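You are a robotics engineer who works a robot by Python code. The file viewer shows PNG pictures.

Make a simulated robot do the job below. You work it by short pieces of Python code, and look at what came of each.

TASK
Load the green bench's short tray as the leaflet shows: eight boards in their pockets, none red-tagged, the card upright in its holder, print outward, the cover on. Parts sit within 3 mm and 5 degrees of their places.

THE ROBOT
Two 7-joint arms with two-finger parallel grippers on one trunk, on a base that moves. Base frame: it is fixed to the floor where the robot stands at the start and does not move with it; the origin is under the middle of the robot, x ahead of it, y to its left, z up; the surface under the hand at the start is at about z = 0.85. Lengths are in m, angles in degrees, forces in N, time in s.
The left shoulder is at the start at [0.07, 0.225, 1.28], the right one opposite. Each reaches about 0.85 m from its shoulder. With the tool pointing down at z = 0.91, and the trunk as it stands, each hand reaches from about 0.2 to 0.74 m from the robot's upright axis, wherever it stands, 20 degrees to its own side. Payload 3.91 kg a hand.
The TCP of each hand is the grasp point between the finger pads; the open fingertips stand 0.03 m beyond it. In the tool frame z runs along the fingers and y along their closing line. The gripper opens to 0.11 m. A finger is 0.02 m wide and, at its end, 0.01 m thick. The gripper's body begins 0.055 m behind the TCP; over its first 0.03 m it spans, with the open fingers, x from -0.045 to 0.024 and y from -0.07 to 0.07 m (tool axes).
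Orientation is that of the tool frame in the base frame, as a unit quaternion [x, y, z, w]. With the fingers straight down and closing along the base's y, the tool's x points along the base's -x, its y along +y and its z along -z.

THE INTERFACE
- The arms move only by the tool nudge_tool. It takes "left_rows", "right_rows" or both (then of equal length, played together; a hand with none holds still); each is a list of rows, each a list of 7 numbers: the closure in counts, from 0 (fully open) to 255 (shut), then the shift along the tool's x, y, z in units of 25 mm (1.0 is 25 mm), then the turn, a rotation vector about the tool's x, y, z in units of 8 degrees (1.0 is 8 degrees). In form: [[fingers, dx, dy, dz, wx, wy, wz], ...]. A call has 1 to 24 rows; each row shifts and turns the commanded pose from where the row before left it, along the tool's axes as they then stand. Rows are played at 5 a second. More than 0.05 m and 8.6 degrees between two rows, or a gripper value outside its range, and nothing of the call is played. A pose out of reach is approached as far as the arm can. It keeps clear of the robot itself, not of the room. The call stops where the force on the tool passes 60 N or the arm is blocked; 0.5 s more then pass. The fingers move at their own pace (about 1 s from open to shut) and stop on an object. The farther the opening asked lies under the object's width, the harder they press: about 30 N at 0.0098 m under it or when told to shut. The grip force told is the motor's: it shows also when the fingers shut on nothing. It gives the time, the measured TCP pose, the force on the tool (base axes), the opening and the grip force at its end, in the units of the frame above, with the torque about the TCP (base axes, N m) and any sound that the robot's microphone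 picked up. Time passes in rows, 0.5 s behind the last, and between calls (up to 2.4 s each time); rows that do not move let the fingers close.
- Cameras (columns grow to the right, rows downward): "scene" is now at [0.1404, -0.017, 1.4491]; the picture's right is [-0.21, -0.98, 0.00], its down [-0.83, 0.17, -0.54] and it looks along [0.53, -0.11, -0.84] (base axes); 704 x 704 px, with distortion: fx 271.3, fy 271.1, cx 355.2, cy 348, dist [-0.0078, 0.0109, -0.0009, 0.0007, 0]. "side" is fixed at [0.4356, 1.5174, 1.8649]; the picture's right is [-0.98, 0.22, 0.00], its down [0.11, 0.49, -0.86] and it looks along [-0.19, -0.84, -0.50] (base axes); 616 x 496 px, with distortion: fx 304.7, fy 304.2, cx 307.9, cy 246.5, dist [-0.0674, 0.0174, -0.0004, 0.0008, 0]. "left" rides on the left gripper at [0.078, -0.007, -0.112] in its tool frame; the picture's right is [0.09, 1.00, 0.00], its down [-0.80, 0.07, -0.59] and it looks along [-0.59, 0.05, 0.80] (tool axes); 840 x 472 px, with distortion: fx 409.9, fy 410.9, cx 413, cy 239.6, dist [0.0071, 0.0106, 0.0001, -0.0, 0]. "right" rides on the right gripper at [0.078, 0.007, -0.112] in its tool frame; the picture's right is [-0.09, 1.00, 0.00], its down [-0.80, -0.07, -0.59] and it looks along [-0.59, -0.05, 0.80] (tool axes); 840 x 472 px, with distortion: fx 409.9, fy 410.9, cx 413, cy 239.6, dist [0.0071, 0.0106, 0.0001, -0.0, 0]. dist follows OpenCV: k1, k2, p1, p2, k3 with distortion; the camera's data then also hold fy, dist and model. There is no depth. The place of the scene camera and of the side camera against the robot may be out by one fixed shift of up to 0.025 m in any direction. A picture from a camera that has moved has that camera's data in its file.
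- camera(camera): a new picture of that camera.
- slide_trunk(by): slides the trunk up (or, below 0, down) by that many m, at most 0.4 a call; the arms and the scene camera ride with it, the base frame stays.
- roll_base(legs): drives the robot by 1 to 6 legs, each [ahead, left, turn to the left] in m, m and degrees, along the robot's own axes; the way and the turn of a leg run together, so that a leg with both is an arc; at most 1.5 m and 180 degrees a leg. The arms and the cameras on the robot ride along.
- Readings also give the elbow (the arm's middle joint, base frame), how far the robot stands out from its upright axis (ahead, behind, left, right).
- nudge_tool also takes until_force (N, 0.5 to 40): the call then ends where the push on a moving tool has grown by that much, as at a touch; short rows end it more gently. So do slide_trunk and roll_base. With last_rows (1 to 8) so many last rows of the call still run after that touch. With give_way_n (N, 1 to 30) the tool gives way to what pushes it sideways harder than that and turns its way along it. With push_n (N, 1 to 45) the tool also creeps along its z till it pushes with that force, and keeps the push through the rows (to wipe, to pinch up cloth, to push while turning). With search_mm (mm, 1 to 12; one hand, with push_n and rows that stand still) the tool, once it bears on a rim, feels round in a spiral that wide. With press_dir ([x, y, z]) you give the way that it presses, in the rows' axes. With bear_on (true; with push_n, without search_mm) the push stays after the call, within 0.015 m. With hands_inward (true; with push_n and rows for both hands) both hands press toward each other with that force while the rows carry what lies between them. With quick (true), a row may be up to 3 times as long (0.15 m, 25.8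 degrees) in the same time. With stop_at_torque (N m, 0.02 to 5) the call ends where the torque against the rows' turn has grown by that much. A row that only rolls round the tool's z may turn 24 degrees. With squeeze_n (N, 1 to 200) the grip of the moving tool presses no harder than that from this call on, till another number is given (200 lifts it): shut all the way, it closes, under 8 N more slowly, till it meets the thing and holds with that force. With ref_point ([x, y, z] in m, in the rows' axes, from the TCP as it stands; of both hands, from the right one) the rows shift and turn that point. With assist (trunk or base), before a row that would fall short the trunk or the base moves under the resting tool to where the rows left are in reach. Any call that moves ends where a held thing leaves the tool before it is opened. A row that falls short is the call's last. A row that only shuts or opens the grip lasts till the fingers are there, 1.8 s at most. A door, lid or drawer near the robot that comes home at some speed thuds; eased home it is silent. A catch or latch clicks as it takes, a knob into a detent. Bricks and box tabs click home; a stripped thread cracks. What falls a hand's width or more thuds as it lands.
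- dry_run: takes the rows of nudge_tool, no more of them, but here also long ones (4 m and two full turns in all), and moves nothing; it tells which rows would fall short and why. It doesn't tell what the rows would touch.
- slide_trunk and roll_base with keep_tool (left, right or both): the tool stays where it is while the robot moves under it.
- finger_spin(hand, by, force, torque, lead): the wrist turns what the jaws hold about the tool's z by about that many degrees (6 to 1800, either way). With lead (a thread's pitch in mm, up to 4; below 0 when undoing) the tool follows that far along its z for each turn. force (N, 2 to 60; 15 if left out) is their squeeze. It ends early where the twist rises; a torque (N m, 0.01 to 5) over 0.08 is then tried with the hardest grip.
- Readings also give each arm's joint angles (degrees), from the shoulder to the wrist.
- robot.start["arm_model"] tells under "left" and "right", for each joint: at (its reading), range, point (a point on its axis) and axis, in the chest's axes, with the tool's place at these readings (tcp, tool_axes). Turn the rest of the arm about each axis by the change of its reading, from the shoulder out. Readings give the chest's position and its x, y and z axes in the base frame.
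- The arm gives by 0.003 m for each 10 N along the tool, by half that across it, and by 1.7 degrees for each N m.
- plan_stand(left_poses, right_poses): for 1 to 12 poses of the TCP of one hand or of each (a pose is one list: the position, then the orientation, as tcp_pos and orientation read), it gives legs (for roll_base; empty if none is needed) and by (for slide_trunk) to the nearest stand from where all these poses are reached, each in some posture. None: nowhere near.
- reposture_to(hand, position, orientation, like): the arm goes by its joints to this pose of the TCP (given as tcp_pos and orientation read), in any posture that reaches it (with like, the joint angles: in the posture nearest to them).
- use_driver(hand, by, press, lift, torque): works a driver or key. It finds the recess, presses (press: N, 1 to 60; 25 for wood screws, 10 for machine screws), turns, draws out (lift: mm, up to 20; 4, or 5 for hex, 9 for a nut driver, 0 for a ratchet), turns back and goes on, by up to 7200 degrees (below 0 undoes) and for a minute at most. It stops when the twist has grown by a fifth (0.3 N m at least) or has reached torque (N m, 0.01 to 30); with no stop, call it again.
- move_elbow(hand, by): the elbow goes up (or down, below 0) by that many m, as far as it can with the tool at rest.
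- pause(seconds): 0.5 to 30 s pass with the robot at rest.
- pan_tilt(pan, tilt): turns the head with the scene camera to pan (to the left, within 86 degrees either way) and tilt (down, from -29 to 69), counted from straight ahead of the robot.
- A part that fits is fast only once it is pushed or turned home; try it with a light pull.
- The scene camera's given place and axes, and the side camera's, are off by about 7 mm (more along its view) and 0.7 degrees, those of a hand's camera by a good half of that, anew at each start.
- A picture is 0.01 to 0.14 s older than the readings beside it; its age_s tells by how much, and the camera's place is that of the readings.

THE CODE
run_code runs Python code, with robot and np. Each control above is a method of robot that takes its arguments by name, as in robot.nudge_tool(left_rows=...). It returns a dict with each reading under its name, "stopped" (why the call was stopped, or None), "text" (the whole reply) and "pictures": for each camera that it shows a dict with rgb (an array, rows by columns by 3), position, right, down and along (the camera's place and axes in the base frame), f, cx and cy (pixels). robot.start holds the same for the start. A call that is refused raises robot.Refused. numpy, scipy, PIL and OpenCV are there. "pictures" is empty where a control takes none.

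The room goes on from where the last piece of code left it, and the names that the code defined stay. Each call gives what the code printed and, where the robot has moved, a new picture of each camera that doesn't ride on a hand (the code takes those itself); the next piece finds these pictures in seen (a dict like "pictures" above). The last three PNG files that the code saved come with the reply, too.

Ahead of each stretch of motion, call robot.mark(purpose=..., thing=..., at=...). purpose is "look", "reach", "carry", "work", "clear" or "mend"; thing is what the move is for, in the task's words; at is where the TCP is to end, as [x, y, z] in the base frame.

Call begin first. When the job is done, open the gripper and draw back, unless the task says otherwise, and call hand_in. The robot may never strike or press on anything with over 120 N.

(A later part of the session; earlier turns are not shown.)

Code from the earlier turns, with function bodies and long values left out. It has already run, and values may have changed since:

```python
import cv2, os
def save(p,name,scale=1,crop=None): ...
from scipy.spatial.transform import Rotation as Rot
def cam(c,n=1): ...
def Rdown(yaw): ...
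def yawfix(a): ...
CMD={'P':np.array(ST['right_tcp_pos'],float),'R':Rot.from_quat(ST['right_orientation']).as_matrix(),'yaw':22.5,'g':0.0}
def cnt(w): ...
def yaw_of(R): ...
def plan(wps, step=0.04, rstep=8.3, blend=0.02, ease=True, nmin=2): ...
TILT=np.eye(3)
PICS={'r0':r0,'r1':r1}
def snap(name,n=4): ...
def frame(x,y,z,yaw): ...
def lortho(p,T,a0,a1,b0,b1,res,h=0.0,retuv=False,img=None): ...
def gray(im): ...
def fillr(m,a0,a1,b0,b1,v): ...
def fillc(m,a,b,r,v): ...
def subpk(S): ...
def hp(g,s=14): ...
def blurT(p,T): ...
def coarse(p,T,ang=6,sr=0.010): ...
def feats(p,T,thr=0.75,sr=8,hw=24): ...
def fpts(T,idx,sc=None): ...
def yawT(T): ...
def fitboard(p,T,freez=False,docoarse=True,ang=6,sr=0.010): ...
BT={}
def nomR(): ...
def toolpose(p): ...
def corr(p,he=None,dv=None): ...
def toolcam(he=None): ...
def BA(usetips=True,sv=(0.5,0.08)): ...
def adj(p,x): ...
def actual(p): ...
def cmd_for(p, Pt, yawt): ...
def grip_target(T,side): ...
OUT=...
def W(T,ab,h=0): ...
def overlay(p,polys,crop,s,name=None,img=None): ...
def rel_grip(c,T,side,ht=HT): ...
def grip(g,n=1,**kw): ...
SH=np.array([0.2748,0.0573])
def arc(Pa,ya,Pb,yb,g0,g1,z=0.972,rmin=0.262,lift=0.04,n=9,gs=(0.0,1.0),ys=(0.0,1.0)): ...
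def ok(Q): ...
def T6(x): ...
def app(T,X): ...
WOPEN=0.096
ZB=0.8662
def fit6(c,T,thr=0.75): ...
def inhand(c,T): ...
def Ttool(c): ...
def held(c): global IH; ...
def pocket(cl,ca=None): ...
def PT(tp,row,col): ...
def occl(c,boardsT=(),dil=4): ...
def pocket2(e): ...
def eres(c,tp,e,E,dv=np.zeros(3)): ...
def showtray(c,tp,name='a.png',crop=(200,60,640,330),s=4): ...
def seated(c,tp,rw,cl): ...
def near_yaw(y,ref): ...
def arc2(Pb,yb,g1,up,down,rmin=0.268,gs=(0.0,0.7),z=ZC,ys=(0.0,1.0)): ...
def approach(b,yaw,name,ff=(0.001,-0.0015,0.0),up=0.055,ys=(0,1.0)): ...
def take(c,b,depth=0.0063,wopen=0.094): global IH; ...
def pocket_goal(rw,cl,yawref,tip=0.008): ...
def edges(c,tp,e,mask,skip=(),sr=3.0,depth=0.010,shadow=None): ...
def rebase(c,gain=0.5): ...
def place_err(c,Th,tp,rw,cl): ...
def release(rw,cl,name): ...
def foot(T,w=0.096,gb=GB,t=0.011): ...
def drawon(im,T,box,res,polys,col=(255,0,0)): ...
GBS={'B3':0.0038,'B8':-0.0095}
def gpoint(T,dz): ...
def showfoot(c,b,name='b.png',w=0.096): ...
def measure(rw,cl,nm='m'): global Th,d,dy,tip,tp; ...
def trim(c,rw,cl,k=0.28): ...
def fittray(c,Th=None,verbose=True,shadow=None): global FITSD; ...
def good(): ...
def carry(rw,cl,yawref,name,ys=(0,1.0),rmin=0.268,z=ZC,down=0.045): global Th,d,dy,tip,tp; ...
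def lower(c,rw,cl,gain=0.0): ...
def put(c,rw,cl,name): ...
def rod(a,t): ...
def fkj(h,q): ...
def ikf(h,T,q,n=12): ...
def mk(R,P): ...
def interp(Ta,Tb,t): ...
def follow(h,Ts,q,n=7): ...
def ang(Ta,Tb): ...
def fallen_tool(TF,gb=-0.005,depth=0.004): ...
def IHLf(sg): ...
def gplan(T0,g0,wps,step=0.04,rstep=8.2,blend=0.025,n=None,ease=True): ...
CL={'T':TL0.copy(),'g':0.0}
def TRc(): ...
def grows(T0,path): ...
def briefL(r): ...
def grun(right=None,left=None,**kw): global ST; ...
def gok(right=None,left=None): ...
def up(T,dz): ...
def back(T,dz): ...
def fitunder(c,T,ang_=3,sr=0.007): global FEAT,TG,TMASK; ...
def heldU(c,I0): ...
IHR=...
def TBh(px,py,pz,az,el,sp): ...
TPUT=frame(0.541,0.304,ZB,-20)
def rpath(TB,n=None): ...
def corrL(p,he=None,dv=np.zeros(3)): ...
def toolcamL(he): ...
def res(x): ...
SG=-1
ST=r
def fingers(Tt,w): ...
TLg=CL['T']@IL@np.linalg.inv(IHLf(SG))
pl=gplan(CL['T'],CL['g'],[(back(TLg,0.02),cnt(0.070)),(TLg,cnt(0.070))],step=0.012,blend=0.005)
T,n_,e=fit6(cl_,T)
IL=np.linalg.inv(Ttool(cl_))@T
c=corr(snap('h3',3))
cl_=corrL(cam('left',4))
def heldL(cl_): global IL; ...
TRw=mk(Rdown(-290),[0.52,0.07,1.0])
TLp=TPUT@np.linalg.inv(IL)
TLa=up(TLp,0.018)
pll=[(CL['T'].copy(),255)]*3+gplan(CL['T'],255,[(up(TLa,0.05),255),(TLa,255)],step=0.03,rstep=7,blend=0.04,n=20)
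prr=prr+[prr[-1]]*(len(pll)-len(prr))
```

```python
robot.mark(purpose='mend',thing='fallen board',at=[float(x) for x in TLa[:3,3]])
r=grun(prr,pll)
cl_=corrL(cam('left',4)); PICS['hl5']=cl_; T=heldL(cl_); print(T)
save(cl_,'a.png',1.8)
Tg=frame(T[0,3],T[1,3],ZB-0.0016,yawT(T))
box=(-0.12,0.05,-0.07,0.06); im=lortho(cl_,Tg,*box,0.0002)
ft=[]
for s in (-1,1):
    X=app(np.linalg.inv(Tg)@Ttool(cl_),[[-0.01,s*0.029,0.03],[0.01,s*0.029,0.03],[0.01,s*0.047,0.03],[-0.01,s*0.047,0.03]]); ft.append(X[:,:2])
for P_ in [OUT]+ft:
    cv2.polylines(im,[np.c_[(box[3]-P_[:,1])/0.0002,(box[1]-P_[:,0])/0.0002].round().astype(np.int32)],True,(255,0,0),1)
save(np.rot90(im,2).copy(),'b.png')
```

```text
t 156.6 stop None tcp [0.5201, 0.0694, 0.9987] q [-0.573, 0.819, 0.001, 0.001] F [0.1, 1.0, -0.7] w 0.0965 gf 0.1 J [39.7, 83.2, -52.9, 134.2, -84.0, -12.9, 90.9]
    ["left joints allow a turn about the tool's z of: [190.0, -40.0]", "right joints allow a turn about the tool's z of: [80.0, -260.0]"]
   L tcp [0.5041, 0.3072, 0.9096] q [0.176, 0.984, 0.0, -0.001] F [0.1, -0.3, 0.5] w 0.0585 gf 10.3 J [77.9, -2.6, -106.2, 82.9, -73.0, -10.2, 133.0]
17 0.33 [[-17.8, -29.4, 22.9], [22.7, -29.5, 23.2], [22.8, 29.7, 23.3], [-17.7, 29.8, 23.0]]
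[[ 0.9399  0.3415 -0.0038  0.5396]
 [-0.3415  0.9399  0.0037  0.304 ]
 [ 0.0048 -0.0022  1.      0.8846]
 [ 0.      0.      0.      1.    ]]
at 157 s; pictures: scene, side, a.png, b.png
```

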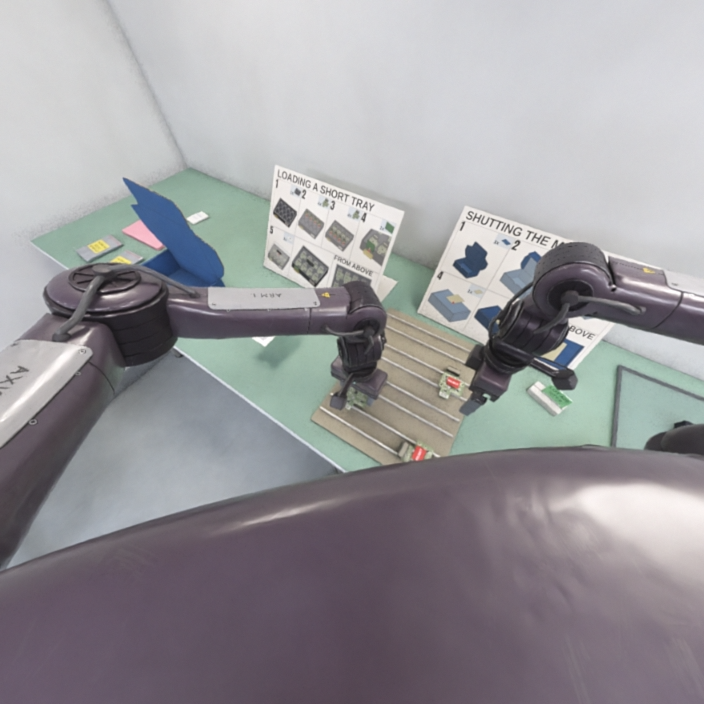

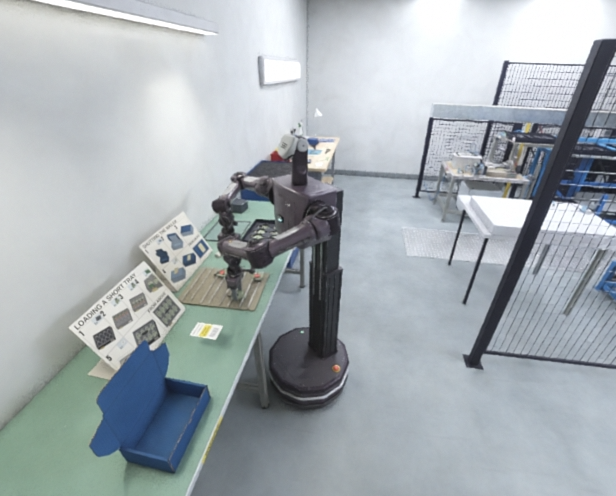

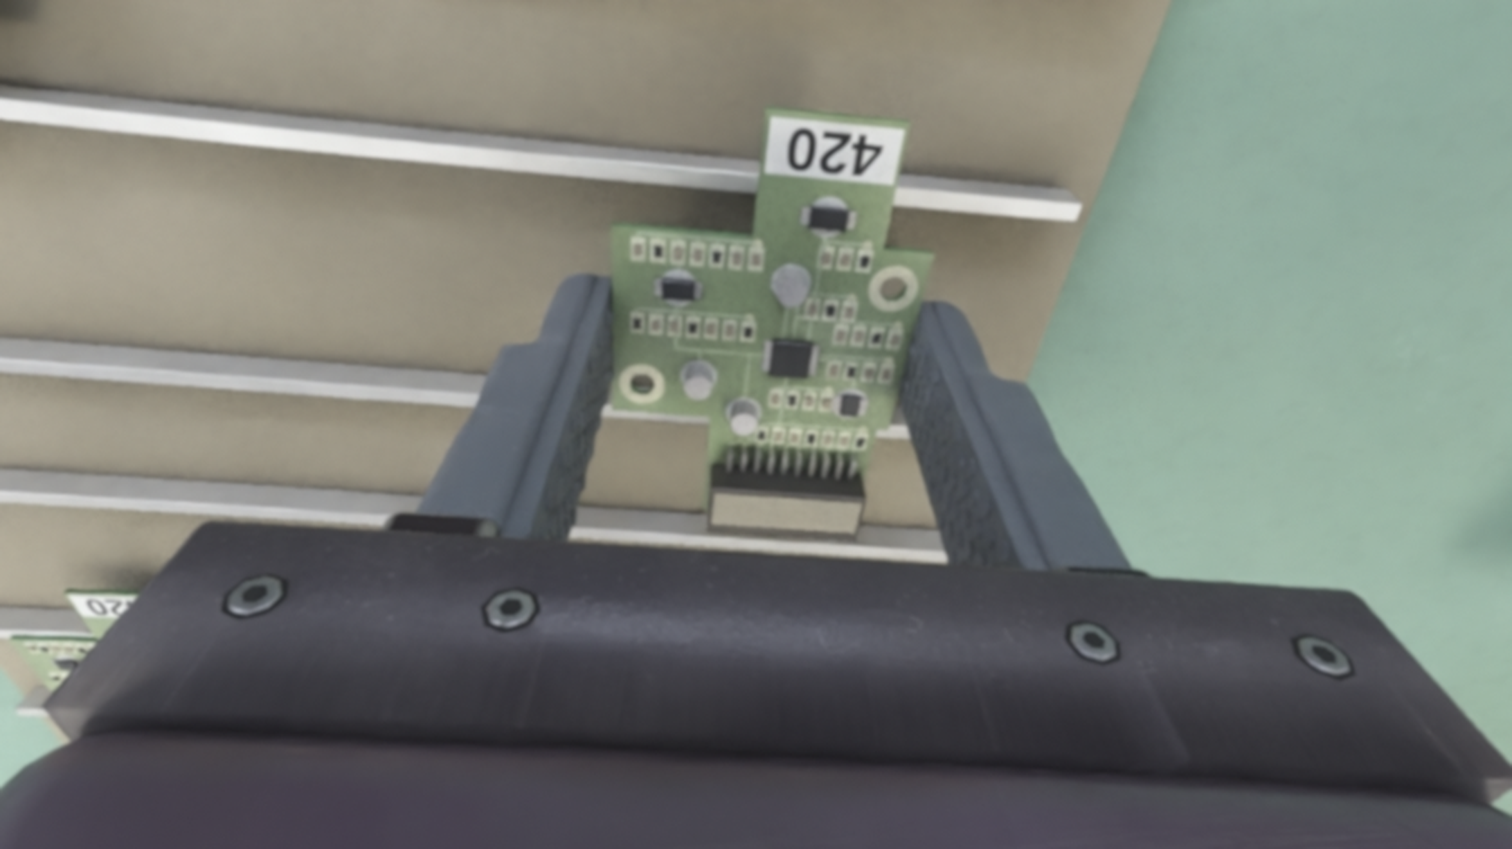

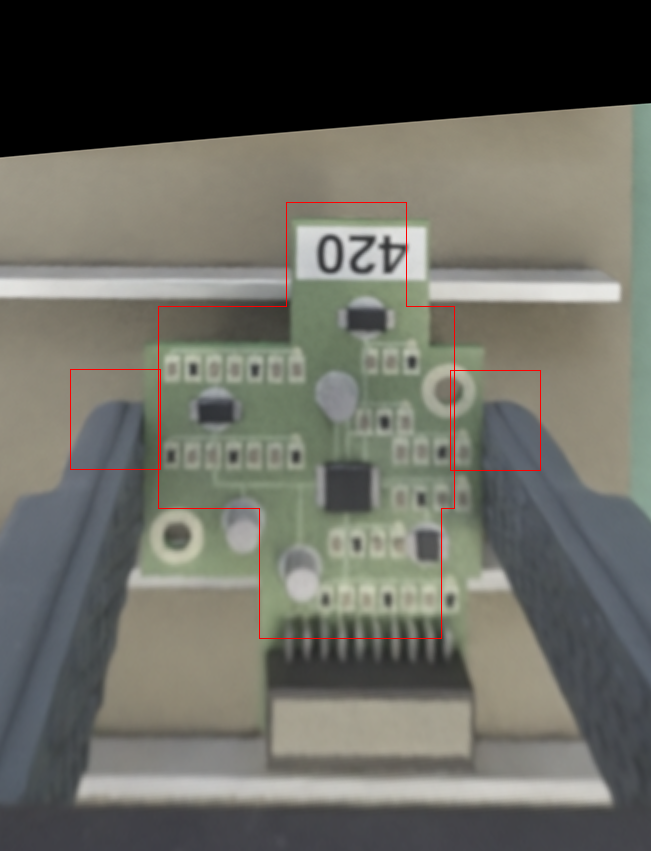

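```python
CL['T'][:3,3]=cl_['P']
Td=up(CL['T'],-(T[2,3]-ZB)-0.0005)
robot.mark(purpose='mend',thing='fallen board',at=[float(x) for x in Td[:3,3]])
pl=[(interp(CL['T'],Td,t),255) for t in (0.26,0.52,0.72,0.86,0.95,1.0)]
r=grun(None,pl,until_force=2.5)
cl_=corrL(cam('left',4)); PICS['hl6']=cl_; T=heldL(cl_); print(T)
save(cl_,'a.png',1.8)
c=corr(snap('h6',3)); save(c,'b.png',1.5)
```

```text
t 158.3 stop stopped in row 6 (left hand): the force on the tool changed by as much as was asked; the commanded pose now lies on the row's line, as far along as the tool got tcp [0.5202, 0.0696, 0.9986] q [-0.572, 0.82, 0.001, 0.001] F [-0.4, -0.5, -0.1] w 0.0965 gf 0.1 J [39.7, 83.1, -52.9, 134.2, -84.1, -12.9, 91.0]
    ["left joints allow a turn about the tool's z of: [180.0, -50.0]", "stopped in row 6 (left hand): the force on the tool changed by as much as was asked; the commanded pose now lies on the row's line, as far along as the tool got"]
   L tcp [0.5023, 0.3092, 0.8909] q [0.176, 0.984, 0.0, -0.001] F [-0.2, -0.5, 0.8] w 0.0585 gf 10.2 J [76.0, -2.9, -107.6, 80.9, -71.2, -11.2, 131.5]
17 0.35 [[-17.8, -29.4, 22.9], [22.7, -29.5, 23.0], [22.8, 29.7, 23.1], [-17.7, 29.8, 23.1]]
[[ 0.94    0.3411  0.0017  0.5396]
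 [-0.3411  0.94    0.0021  0.3045]
 [-0.0009 -0.0025  1.      0.8673]
 [ 0.      0.      0.      1.    ]]
at 158 s; pictures: scene, side, a.png, b.png
```

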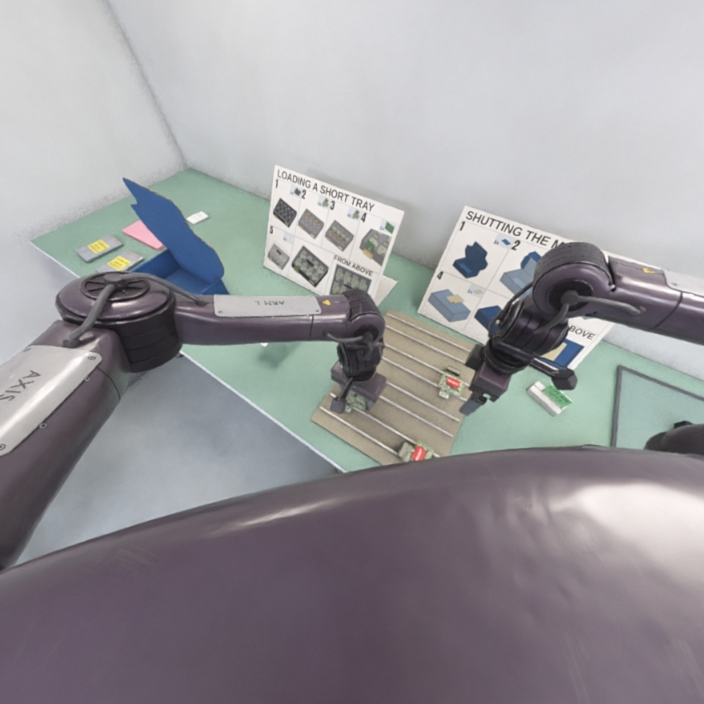

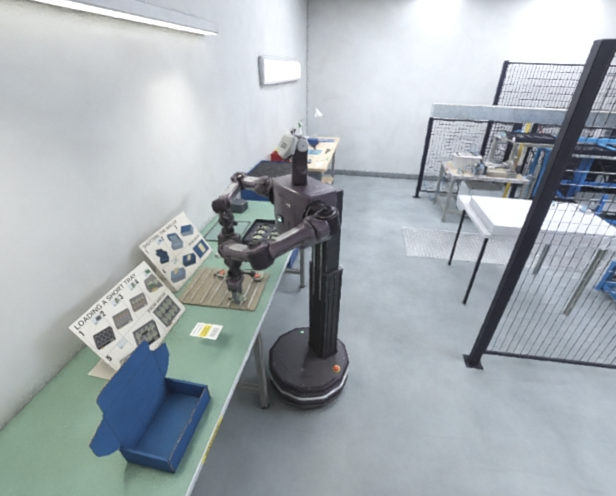

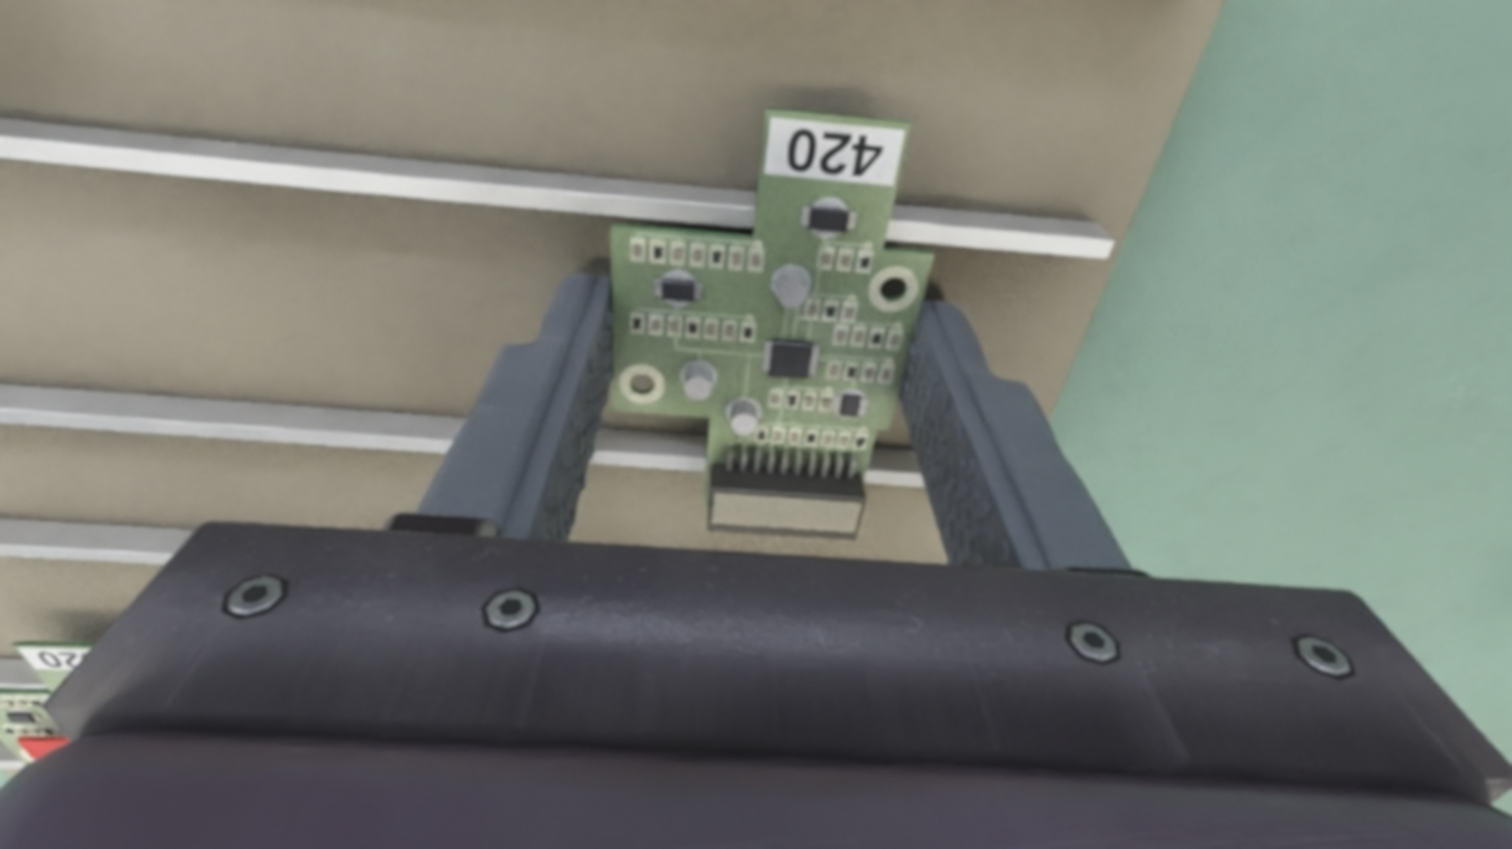

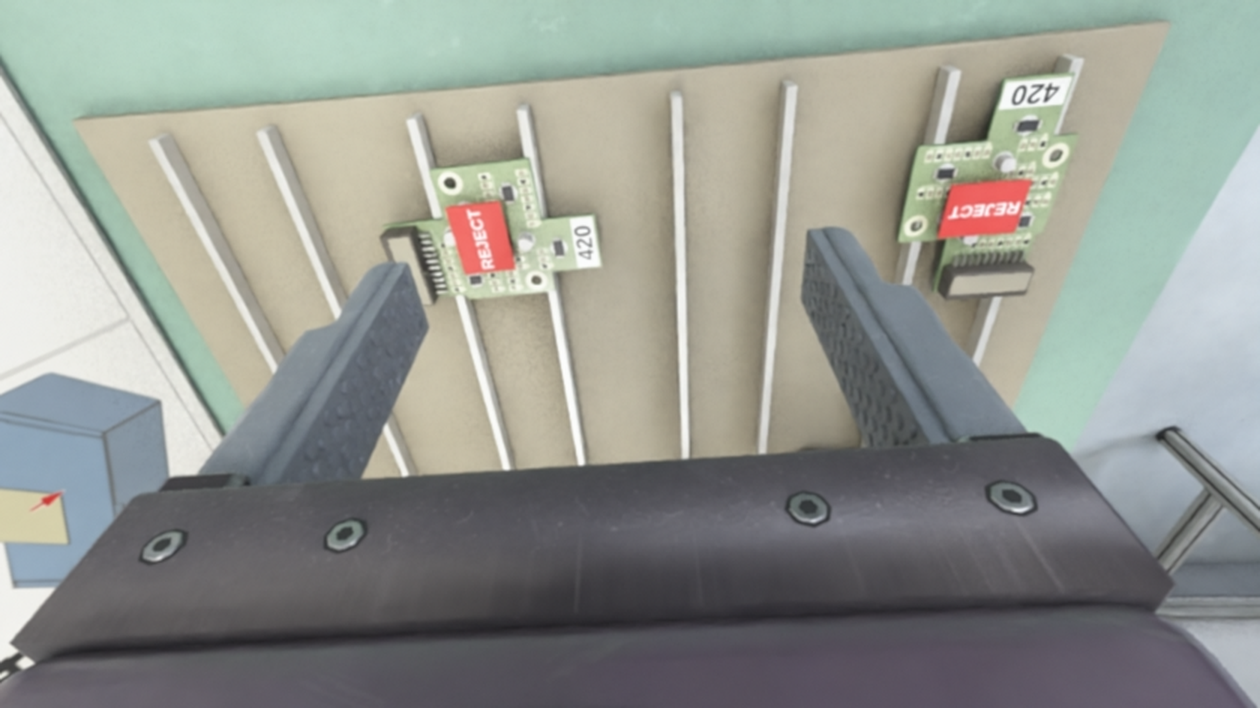

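```python
robot.mark(purpose='mend',thing='fallen board',at=[float(x) for x in CL['T'][:3,3]])
r=grun(None,[(CL['T'].copy(),cnt(0.072))])
cl_=corrL(cam('left',4)); T=heldL(cl_); print(T[:3,3],yawT(T))
BT['B1']=frame(T[0,3],T[1,3],ZB,yawT(T)); CURB='B1'; print(GBS, TILT)
TILT=np.eye(3)
H=gpoint(BT['B1'],0.014); yg=near_yaw(yawT(T)+90,-290); print(H,yg,CMD['yaw'])
TH=mk(Rdown(yg),H)
TLk=mk(CL['T'][:3,:3],[0.43,0.58,1.12])
pll=gplan(CL['T'],CL['g'],[(up(CL['T'],0.07),CL['g']),(TLk,0)],step=0.04,blend=0.04)
prr=[(TRc(),CMD['g'])]*4+gplan(TRc(),CMD['g'],[(up(TH,0.04),CMD['g']),(TH,CMD['g'])],step=0.032,blend=0.03)
print(len(pll),len(prr)); m=max(len(pll),len(prr)); pll+=[pll[-1]]*(m-len(pll)); prr+=[prr[-1]]*(m-len(prr))
print([round(float(np.linalg.norm(a[0][:2,3]-b[0][:2,3])),3) for a,b in zip(prr,pll)])
if gok(prr,pll):
    robot.mark(purpose='mend',thing='fallen board',at=[float(H[0]),float(H[1]),0.889])
    r=grun(prr,pll); c=corr(snap('ap_B1b'))
    T,F,e=fitboard(c,BT['B1'],freez=True,ang=3,sr=0.008); BT['B1']=T
    print(T[:3,3].round(4),round(yawT(T),2),len(F),round(e,2),'off',((gpoint(T,0.014)-c['P'])*1e3).round(1),'yaw off',round(yawfix(yawT(T)*2+180-2*yaw_of(c['Rt']))/2,2)); save(c,'a.png',2); showfoot(c,'B1')
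```

```text
t 159.0 stop None tcp [0.5201, 0.0694, 0.9987] q [-0.572, 0.82, 0.001, 0.001] F [0.9, 0.3, 0.4] w 0.0965 gf 0.0 J [39.7, 83.2, -52.9, 134.2, -84.0, -12.9, 91.0]
    ["left joints allow a turn about the tool's z of: [180.0, -50.0]"]
   L tcp [0.5022, 0.3094, 0.8913] q [0.176, 0.984, 0.0, -0.002] F [-0.2, 0.2, -0.2] w 0.0724 gf 0.1 J [76.1, -3.0, -107.5, 80.9, -71.3, -11.1, 131.5]
18 0.34 [[-17.9, -29.4, 24.2], [22.6, -29.5, 24.2], [22.8, 29.7, 23.9], [-17.7, 29.8, 23.8]]
[0.5396 0.3048 0.8667] -19.882607078915377
{'B3': 0.0032, 'B8': -0.007} [[1. 0. 0.]
 [0. 1. 0.]
 [0. 0. 1.]]
[0.5044 0.3138 0.9102] -289.8826070789154 -290.0
12 15
[0.24, 0.242, 0.264, 0.295, 0.312, 0.315, 0.318, 0.32, 0.324, 0.327, 0.32, 0.303, 0.279, 0.277, 0.276]
15 rows: every row is in reach
t 163.3 stop None tcp [0.5069, 0.3133, 0.9102] q [-0.572, 0.82, 0.001, 0.0] F [-0.1, -0.5, -0.9] w 0.0965 gf 0.1 J [80.6, 26.7, -109.8, 104.9, -68.5, -14.4, 119.5]
    ["left joints allow a turn about the tool's z of: [290.0, -50.0]", "right joints allow a turn about the tool's z of: [60.0, -310.0]"]
   L tcp [0.431, 0.5787, 1.1197] q [0.173, 0.985, 0.0, -0.003] F [-0.3, -0.1, 0.4] w 0.1085 gf 0.0 J [124.9, 46.9, -120.4, 120.8, -75.1, 17.9, 117.5]
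[0.5402 0.3052 0.8656] -20.06 13 0.31 off [-2.6  0.3  0.5] yaw off -0.01
at 163 s; pictures: scene, side, a.png, b.png
```

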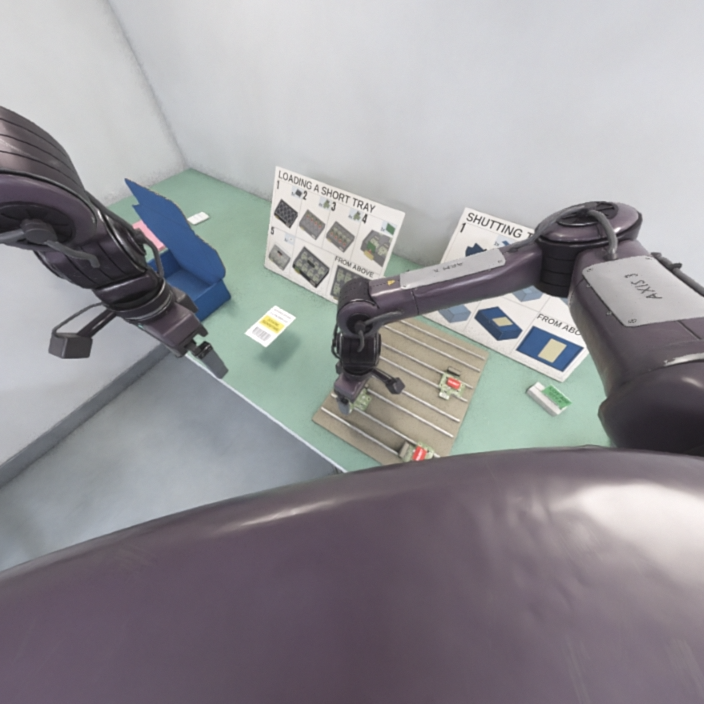

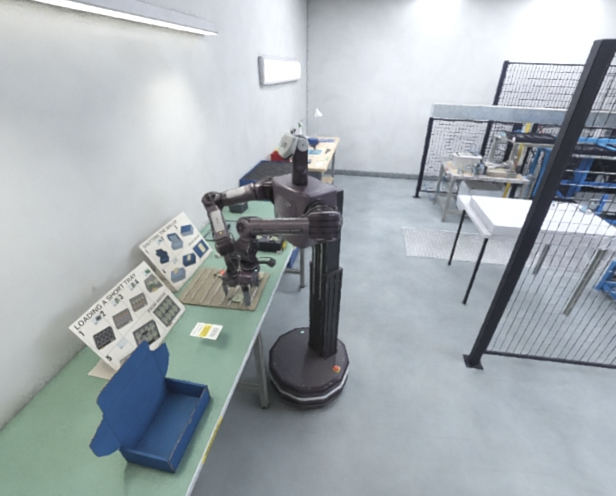

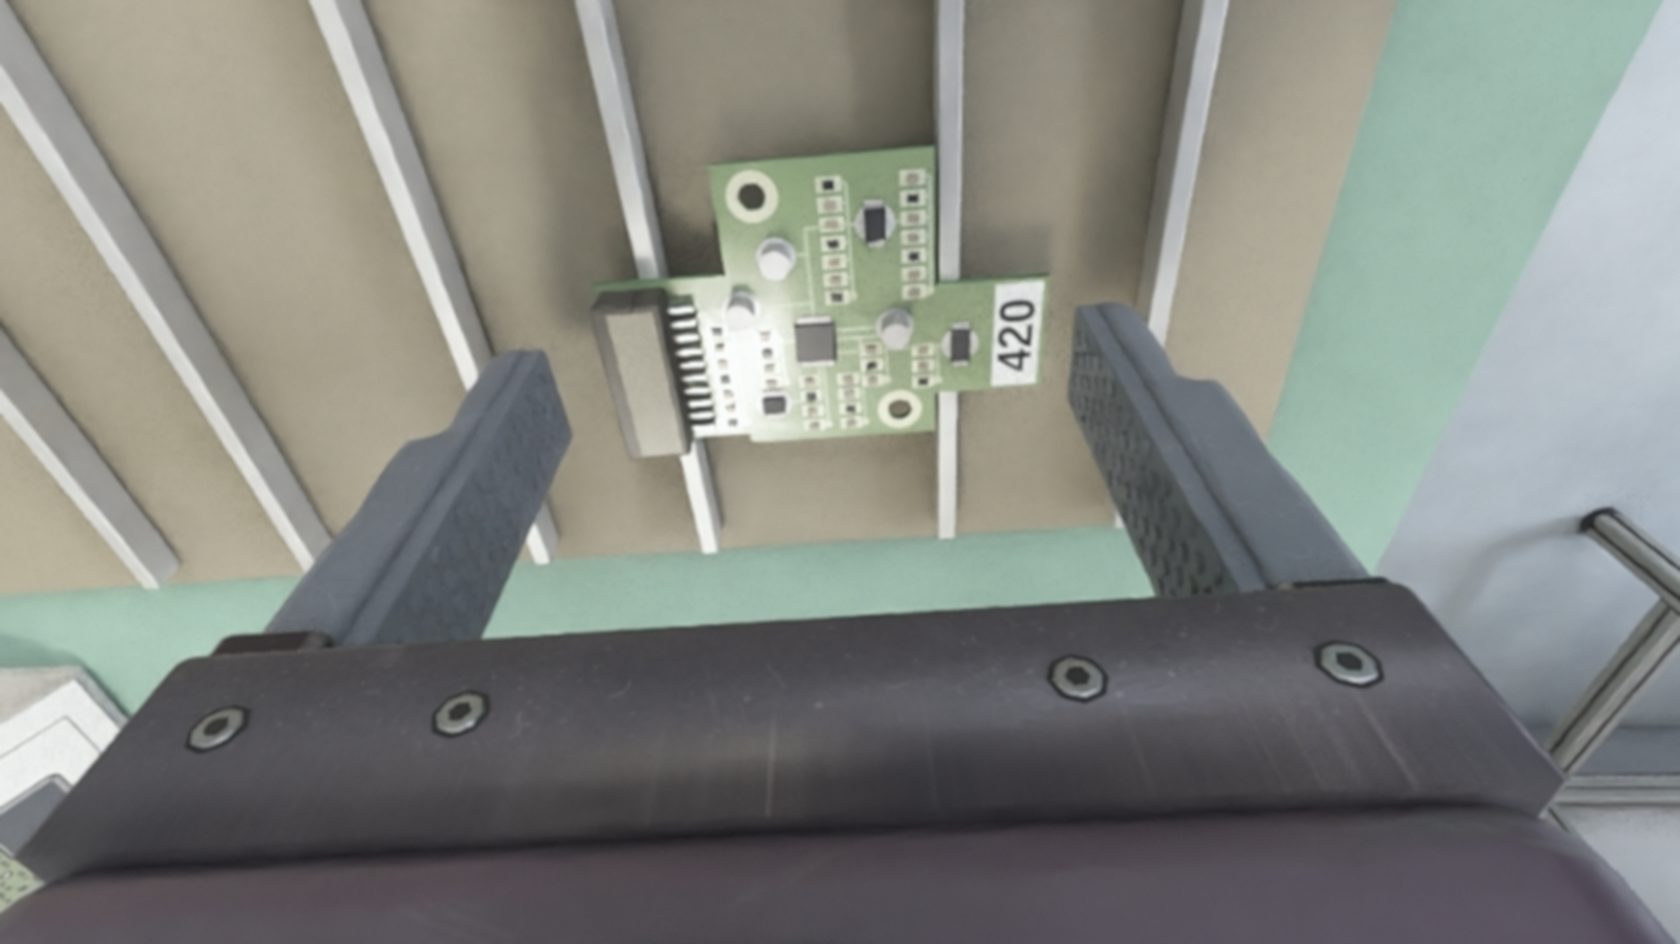

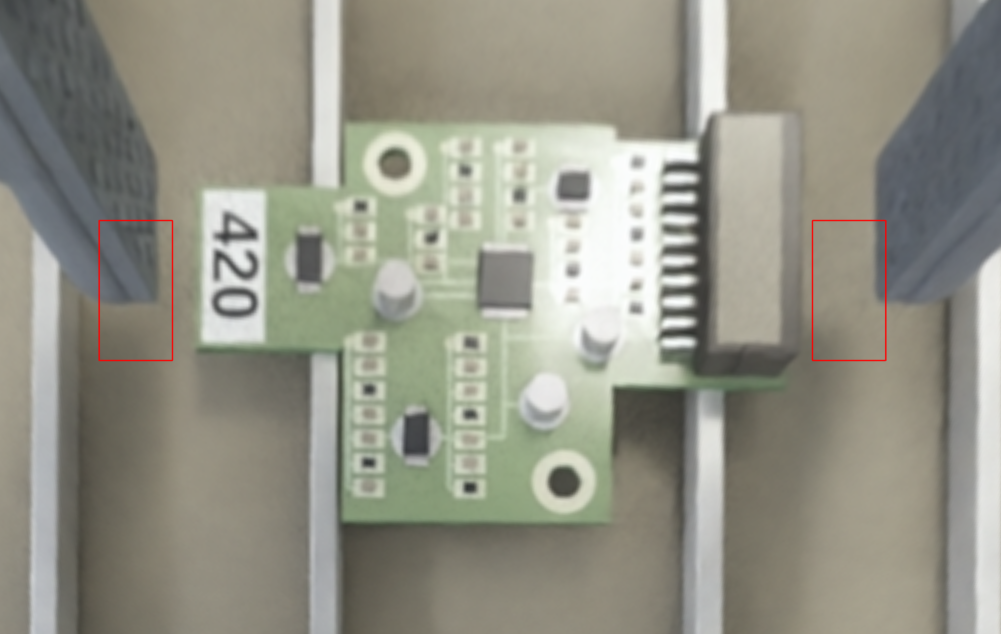

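```python
robot.mark(purpose='reach',thing='eighth board',at=[float(x) for x in gpoint(BT['B1'],-0.0063)])
okk=take(c,'B1'); print(okk)
H,y=pocket_goal(1,0,-293); print(H,y,np.linalg.norm(H[:2]-SH))
for rmin,z in ((0.268,0.982),(0.265,0.978)):
    w=arc2(H,y,255,0.03,0.045,ys=(0,1.0),rmin=rmin,z=z)
    for st in (0.034,0.037,0.04,0.043,0.046):
        Q=plan(w,step=st,blend=0.024); Q=np.r_[Q[:-1],[(Q[-2]*0.35+Q[-1]*0.65)],Q[-1:]]
        if len(Q)<=24: break
    print(st); ok(Q)
print(np.c_[Q[:,:4],np.linalg.norm(Q[:,:2]-SH,axis=1)].round(3))
```

```text
t 164.5 stop None tcp [0.5021, 0.3147, 0.892] q [-0.573, 0.819, 0.001, 0.0] F [-0.8, 0.7, 0.2] w 0.0965 gf 0.0 J [78.4, 25.7, -110.9, 102.9, -66.5, -16.1, 118.3]
    ["right joints allow a turn about the tool's z of: [60.0, -310.0]"]
t 165.4 stop None tcp [0.5019, 0.3149, 0.8924] q [-0.573, 0.82, 0.0, -0.001] F [-0.5, -0.5, 0.9] w 0.0875 gf 9.8 J [78.4, 25.6, -110.8, 102.8, -66.8, -15.9, 118.4]
    ["right joints allow a turn about the tool's z of: [60.0, -310.0]"]
in hand mm [-1.75 -0.29 23.6 ] yaw-rel -90.7 pitch,roll [-0.29  0.3 ]
   n 15 rms 0.38
True
[ 0.2839 -0.1626  0.9246] -292.08751889504856 0.22010885683832962
0.037
24 rows: every row is in reach
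0.037
24 rows: every row is in reach
[[   0.504    0.313    0.911 -290.089    0.343]
 [   0.496    0.296    0.942 -290.16     0.326]
 [   0.486    0.274    0.968 -290.256    0.302]
 [   0.478    0.241    0.978 -290.436    0.274]
 [   0.492    0.208    0.978 -290.674    0.265]
 [   0.51     0.177    0.978 -290.843    0.264]
 [   0.523    0.143    0.978 -290.959    0.263]
 [   0.533    0.109    0.978 -291.054    0.263]
 [   0.535    0.073    0.978 -291.129    0.261]
 [   0.532    0.037    0.978 -291.191    0.258]
 [   0.53     0.001    0.978 -291.252    0.261]
 [   0.52    -0.033    0.978 -291.312    0.261]
 [   0.501   -0.064    0.978 -291.367    0.257]
 [   0.482   -0.095    0.978 -291.421    0.258]
 [   0.463   -0.126    0.978 -291.477    0.262]
 [   0.435   -0.149    0.978 -291.548    0.261]
 [   0.405   -0.169    0.978 -291.621    0.261]
 [   0.374   -0.187    0.978 -291.705    0.264]
 [   0.34    -0.198    0.978 -291.824    0.263]
 [   0.308   -0.188    0.975 -291.962    0.248]
 [   0.286   -0.165    0.962 -292.078    0.222]
 [   0.284   -0.163    0.937 -292.087    0.22 ]
 [   0.284   -0.163    0.929 -292.088    0.22 ]
 [   0.284   -0.163    0.925 -292.088    0.22 ]]
at 165 s; pictures: scene, side, b.png
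```

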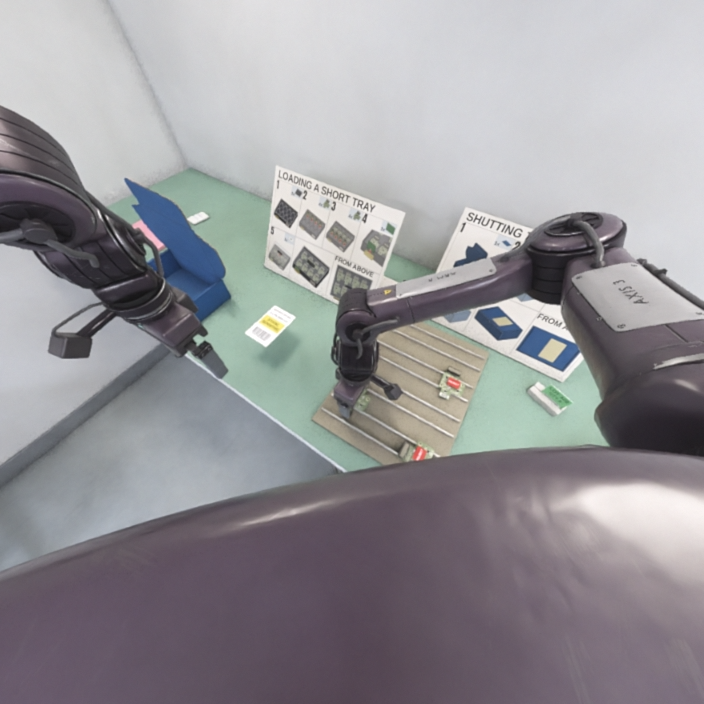

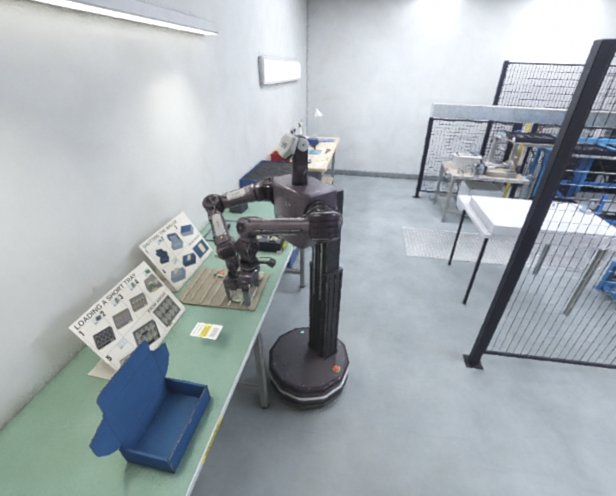

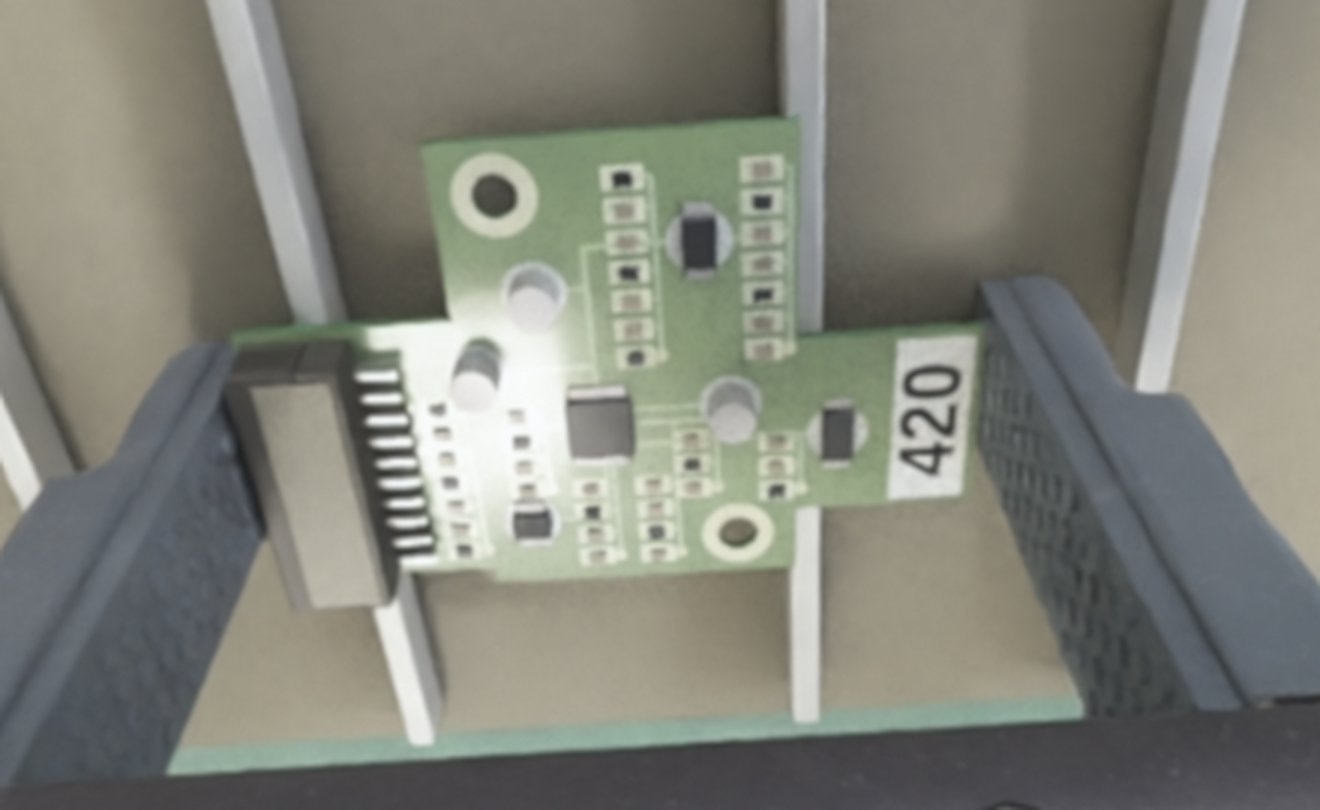

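```python
c=carry(1,0,-293,'eighth board',rmin=0.266,z=0.978)
save(c,'a.png',1.8)
```

```text
24 rows: every row is in reach
t 171.3 stop None tcp [0.2833, -0.1637, 0.9216] q [-0.561, 0.828, 0.001, 0.001] F [-0.3, 0.2, -0.6] w 0.0874 gf 11.6 J [36.3, 130.8, -128.4, 132.2, -4.8, -10.0, 21.2]
    ["right joints allow a turn about the tool's z of: [160.0, -200.0]"]
in hand mm [-1.56 -0.33 23.36] yaw-rel -90.82 pitch,roll [-0.26  0.14]
   n 19 rms 0.33
tray [ 423.2  -216.4   886.4   -22.72] n 123 rms px 0.37 sd [0.1  0.04 0.1  0.02]
need a,b mm [0.3  0.35] yaw 0.01 tips over insert 5.3 board over 11.9
at 171 s; pictures: scene, side, c.png, a.png
```

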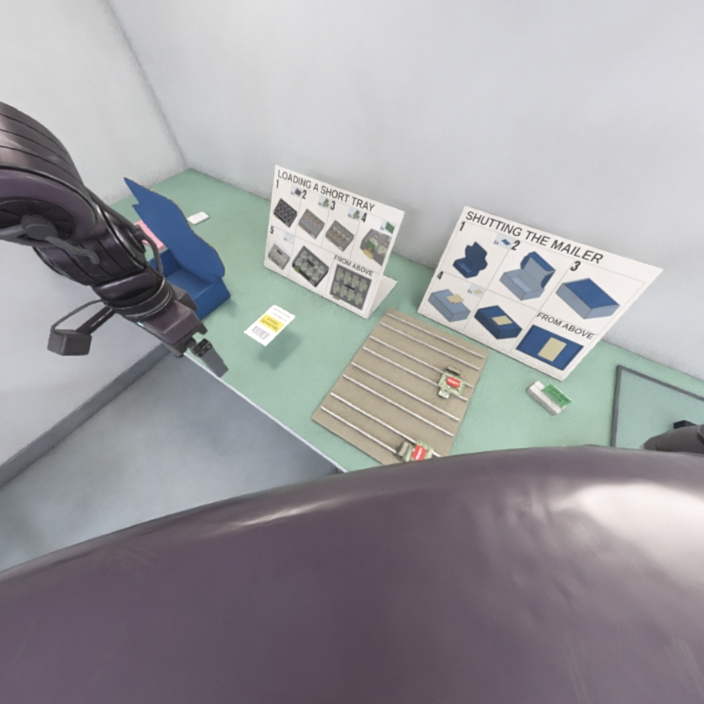

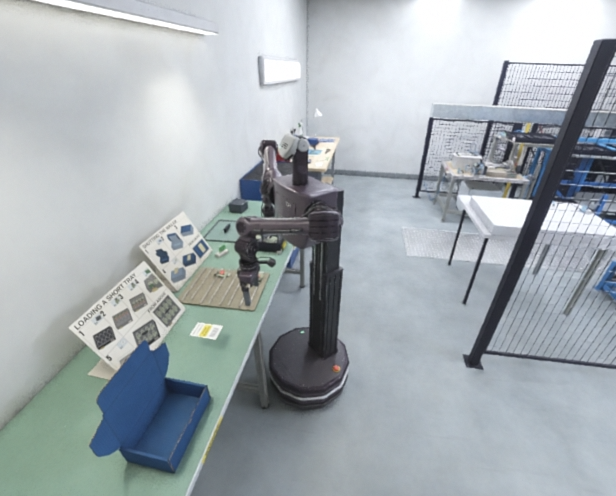

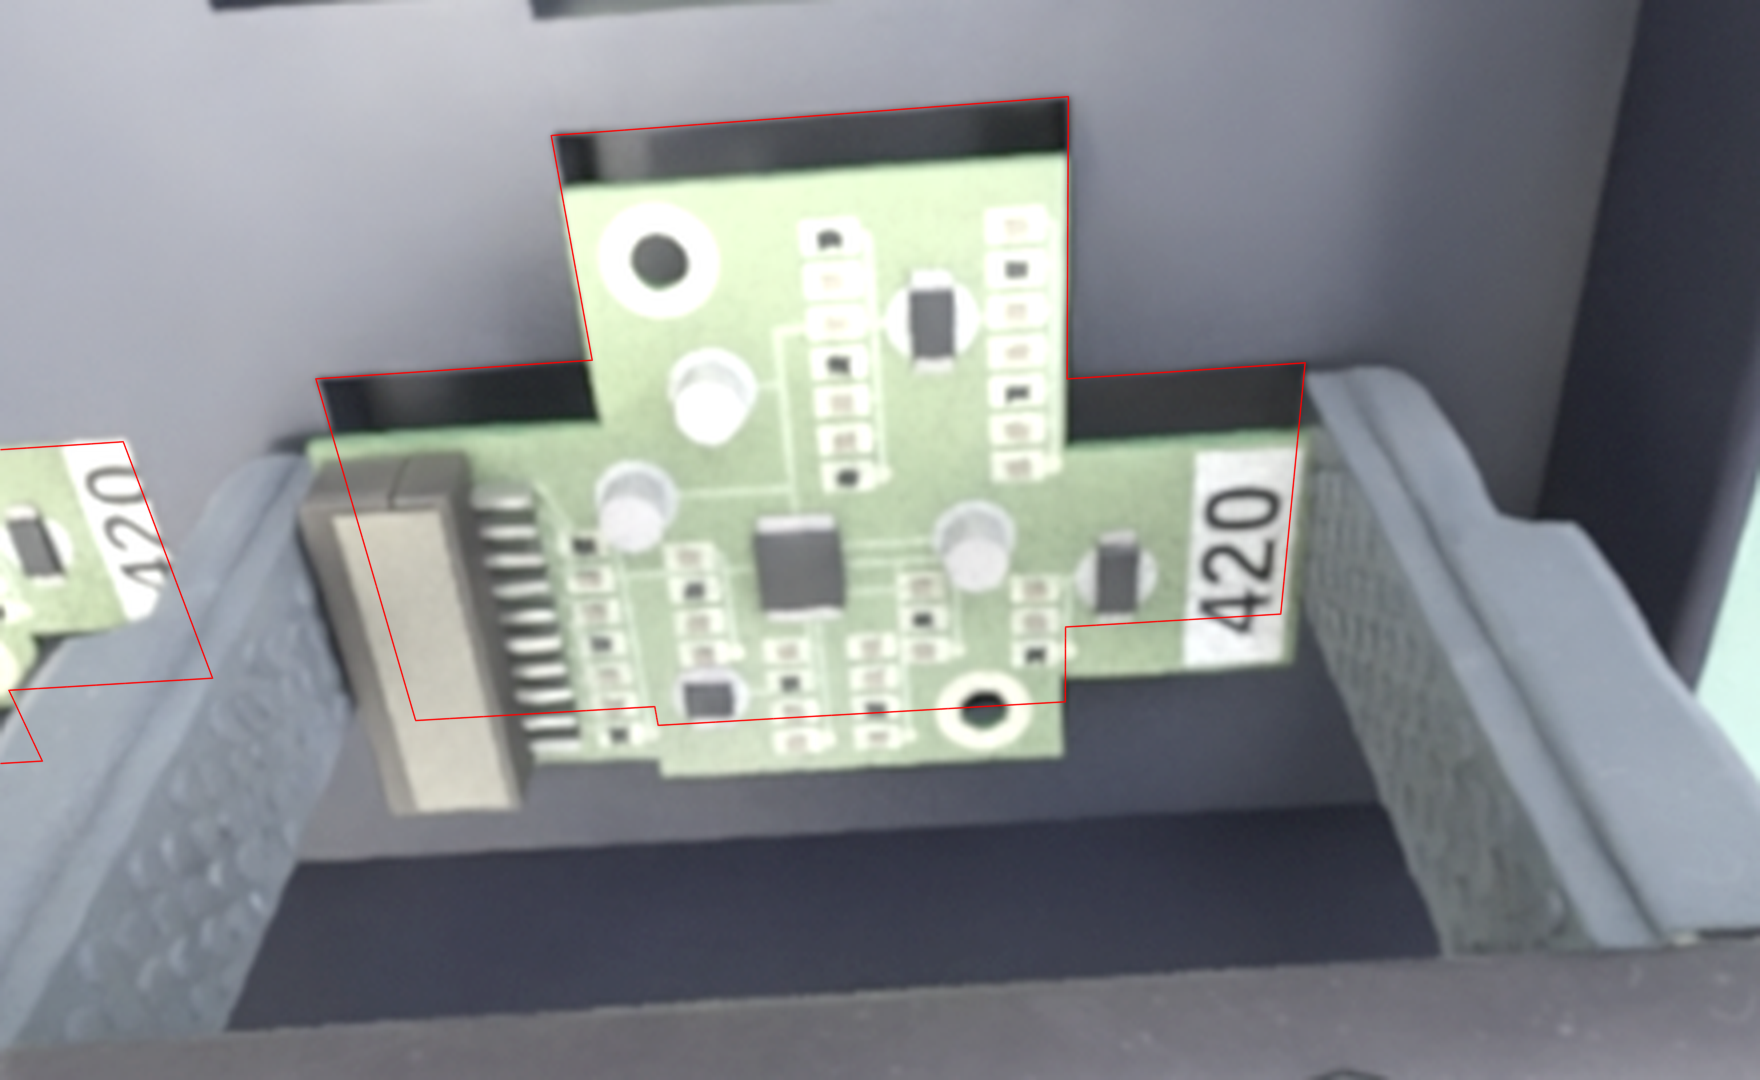

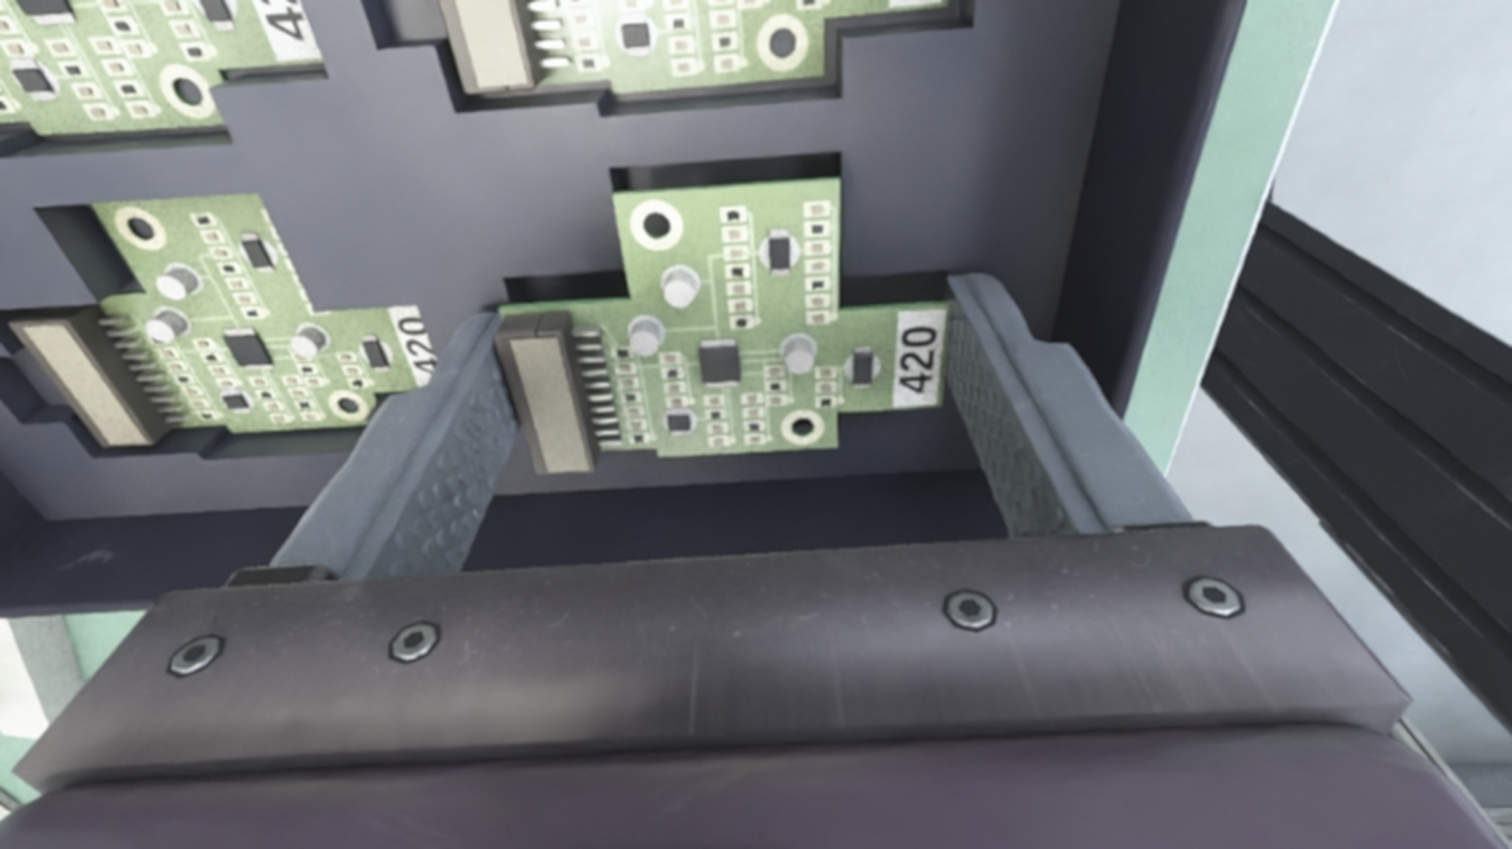

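```python
c,done=put(c,1,0,'eighth board'); print(done); save(c,'a.png',1.8)
```

```text
t 172.0 stop None tcp [0.2819, -0.1631, 0.9199] q [-0.561, 0.828, 0.001, 0.0] F [-0.2, 0.1, -0.7] w 0.0874 gf 11.3 J [36.4, 130.5, -128.5, 132.0, -4.7, -10.2, 21.2]
    ["right joints allow a turn about the tool's z of: [160.0, -200.0]"]
in hand mm [-1.54 -0.33 23.32] yaw-rel -90.84 pitch,roll [-0.3   0.17]
   n 19 rms 0.34
tray [ 424.31 -215.28  886.84  -22.74] n 121 rms px 0.46 sd [0.1  0.04 0.09 0.02]
need a,b mm [0.3  0.07] yaw 0.03 tips over insert 4.0 board over 10.7
t 173.3 stop None tcp [0.2827, -0.1633, 0.9195] q [-0.56, 0.828, 0.002, -0.001] F [-0.6, -0.9, 0.3] w 0.0928 gf 0.2 J [36.4, 130.3, -128.5, 131.9, -4.8, -10.2, 21.4]
    ["right joints allow a turn about the tool's z of: [160.0, -200.0]"]
tray [ 422.11 -216.05  885.46  -22.7 ] n 100 rms px 0.38 sd [0.05 0.04 0.06 0.02]
seat (1, 0) a,b,z mm [-0.61 -0.1  -9.63] yaw,pitch,roll [ 0.75 -0.47 -0.27] n 17 0.35
True
at 173 s; pictures: scene, side, b.png, a.png
```

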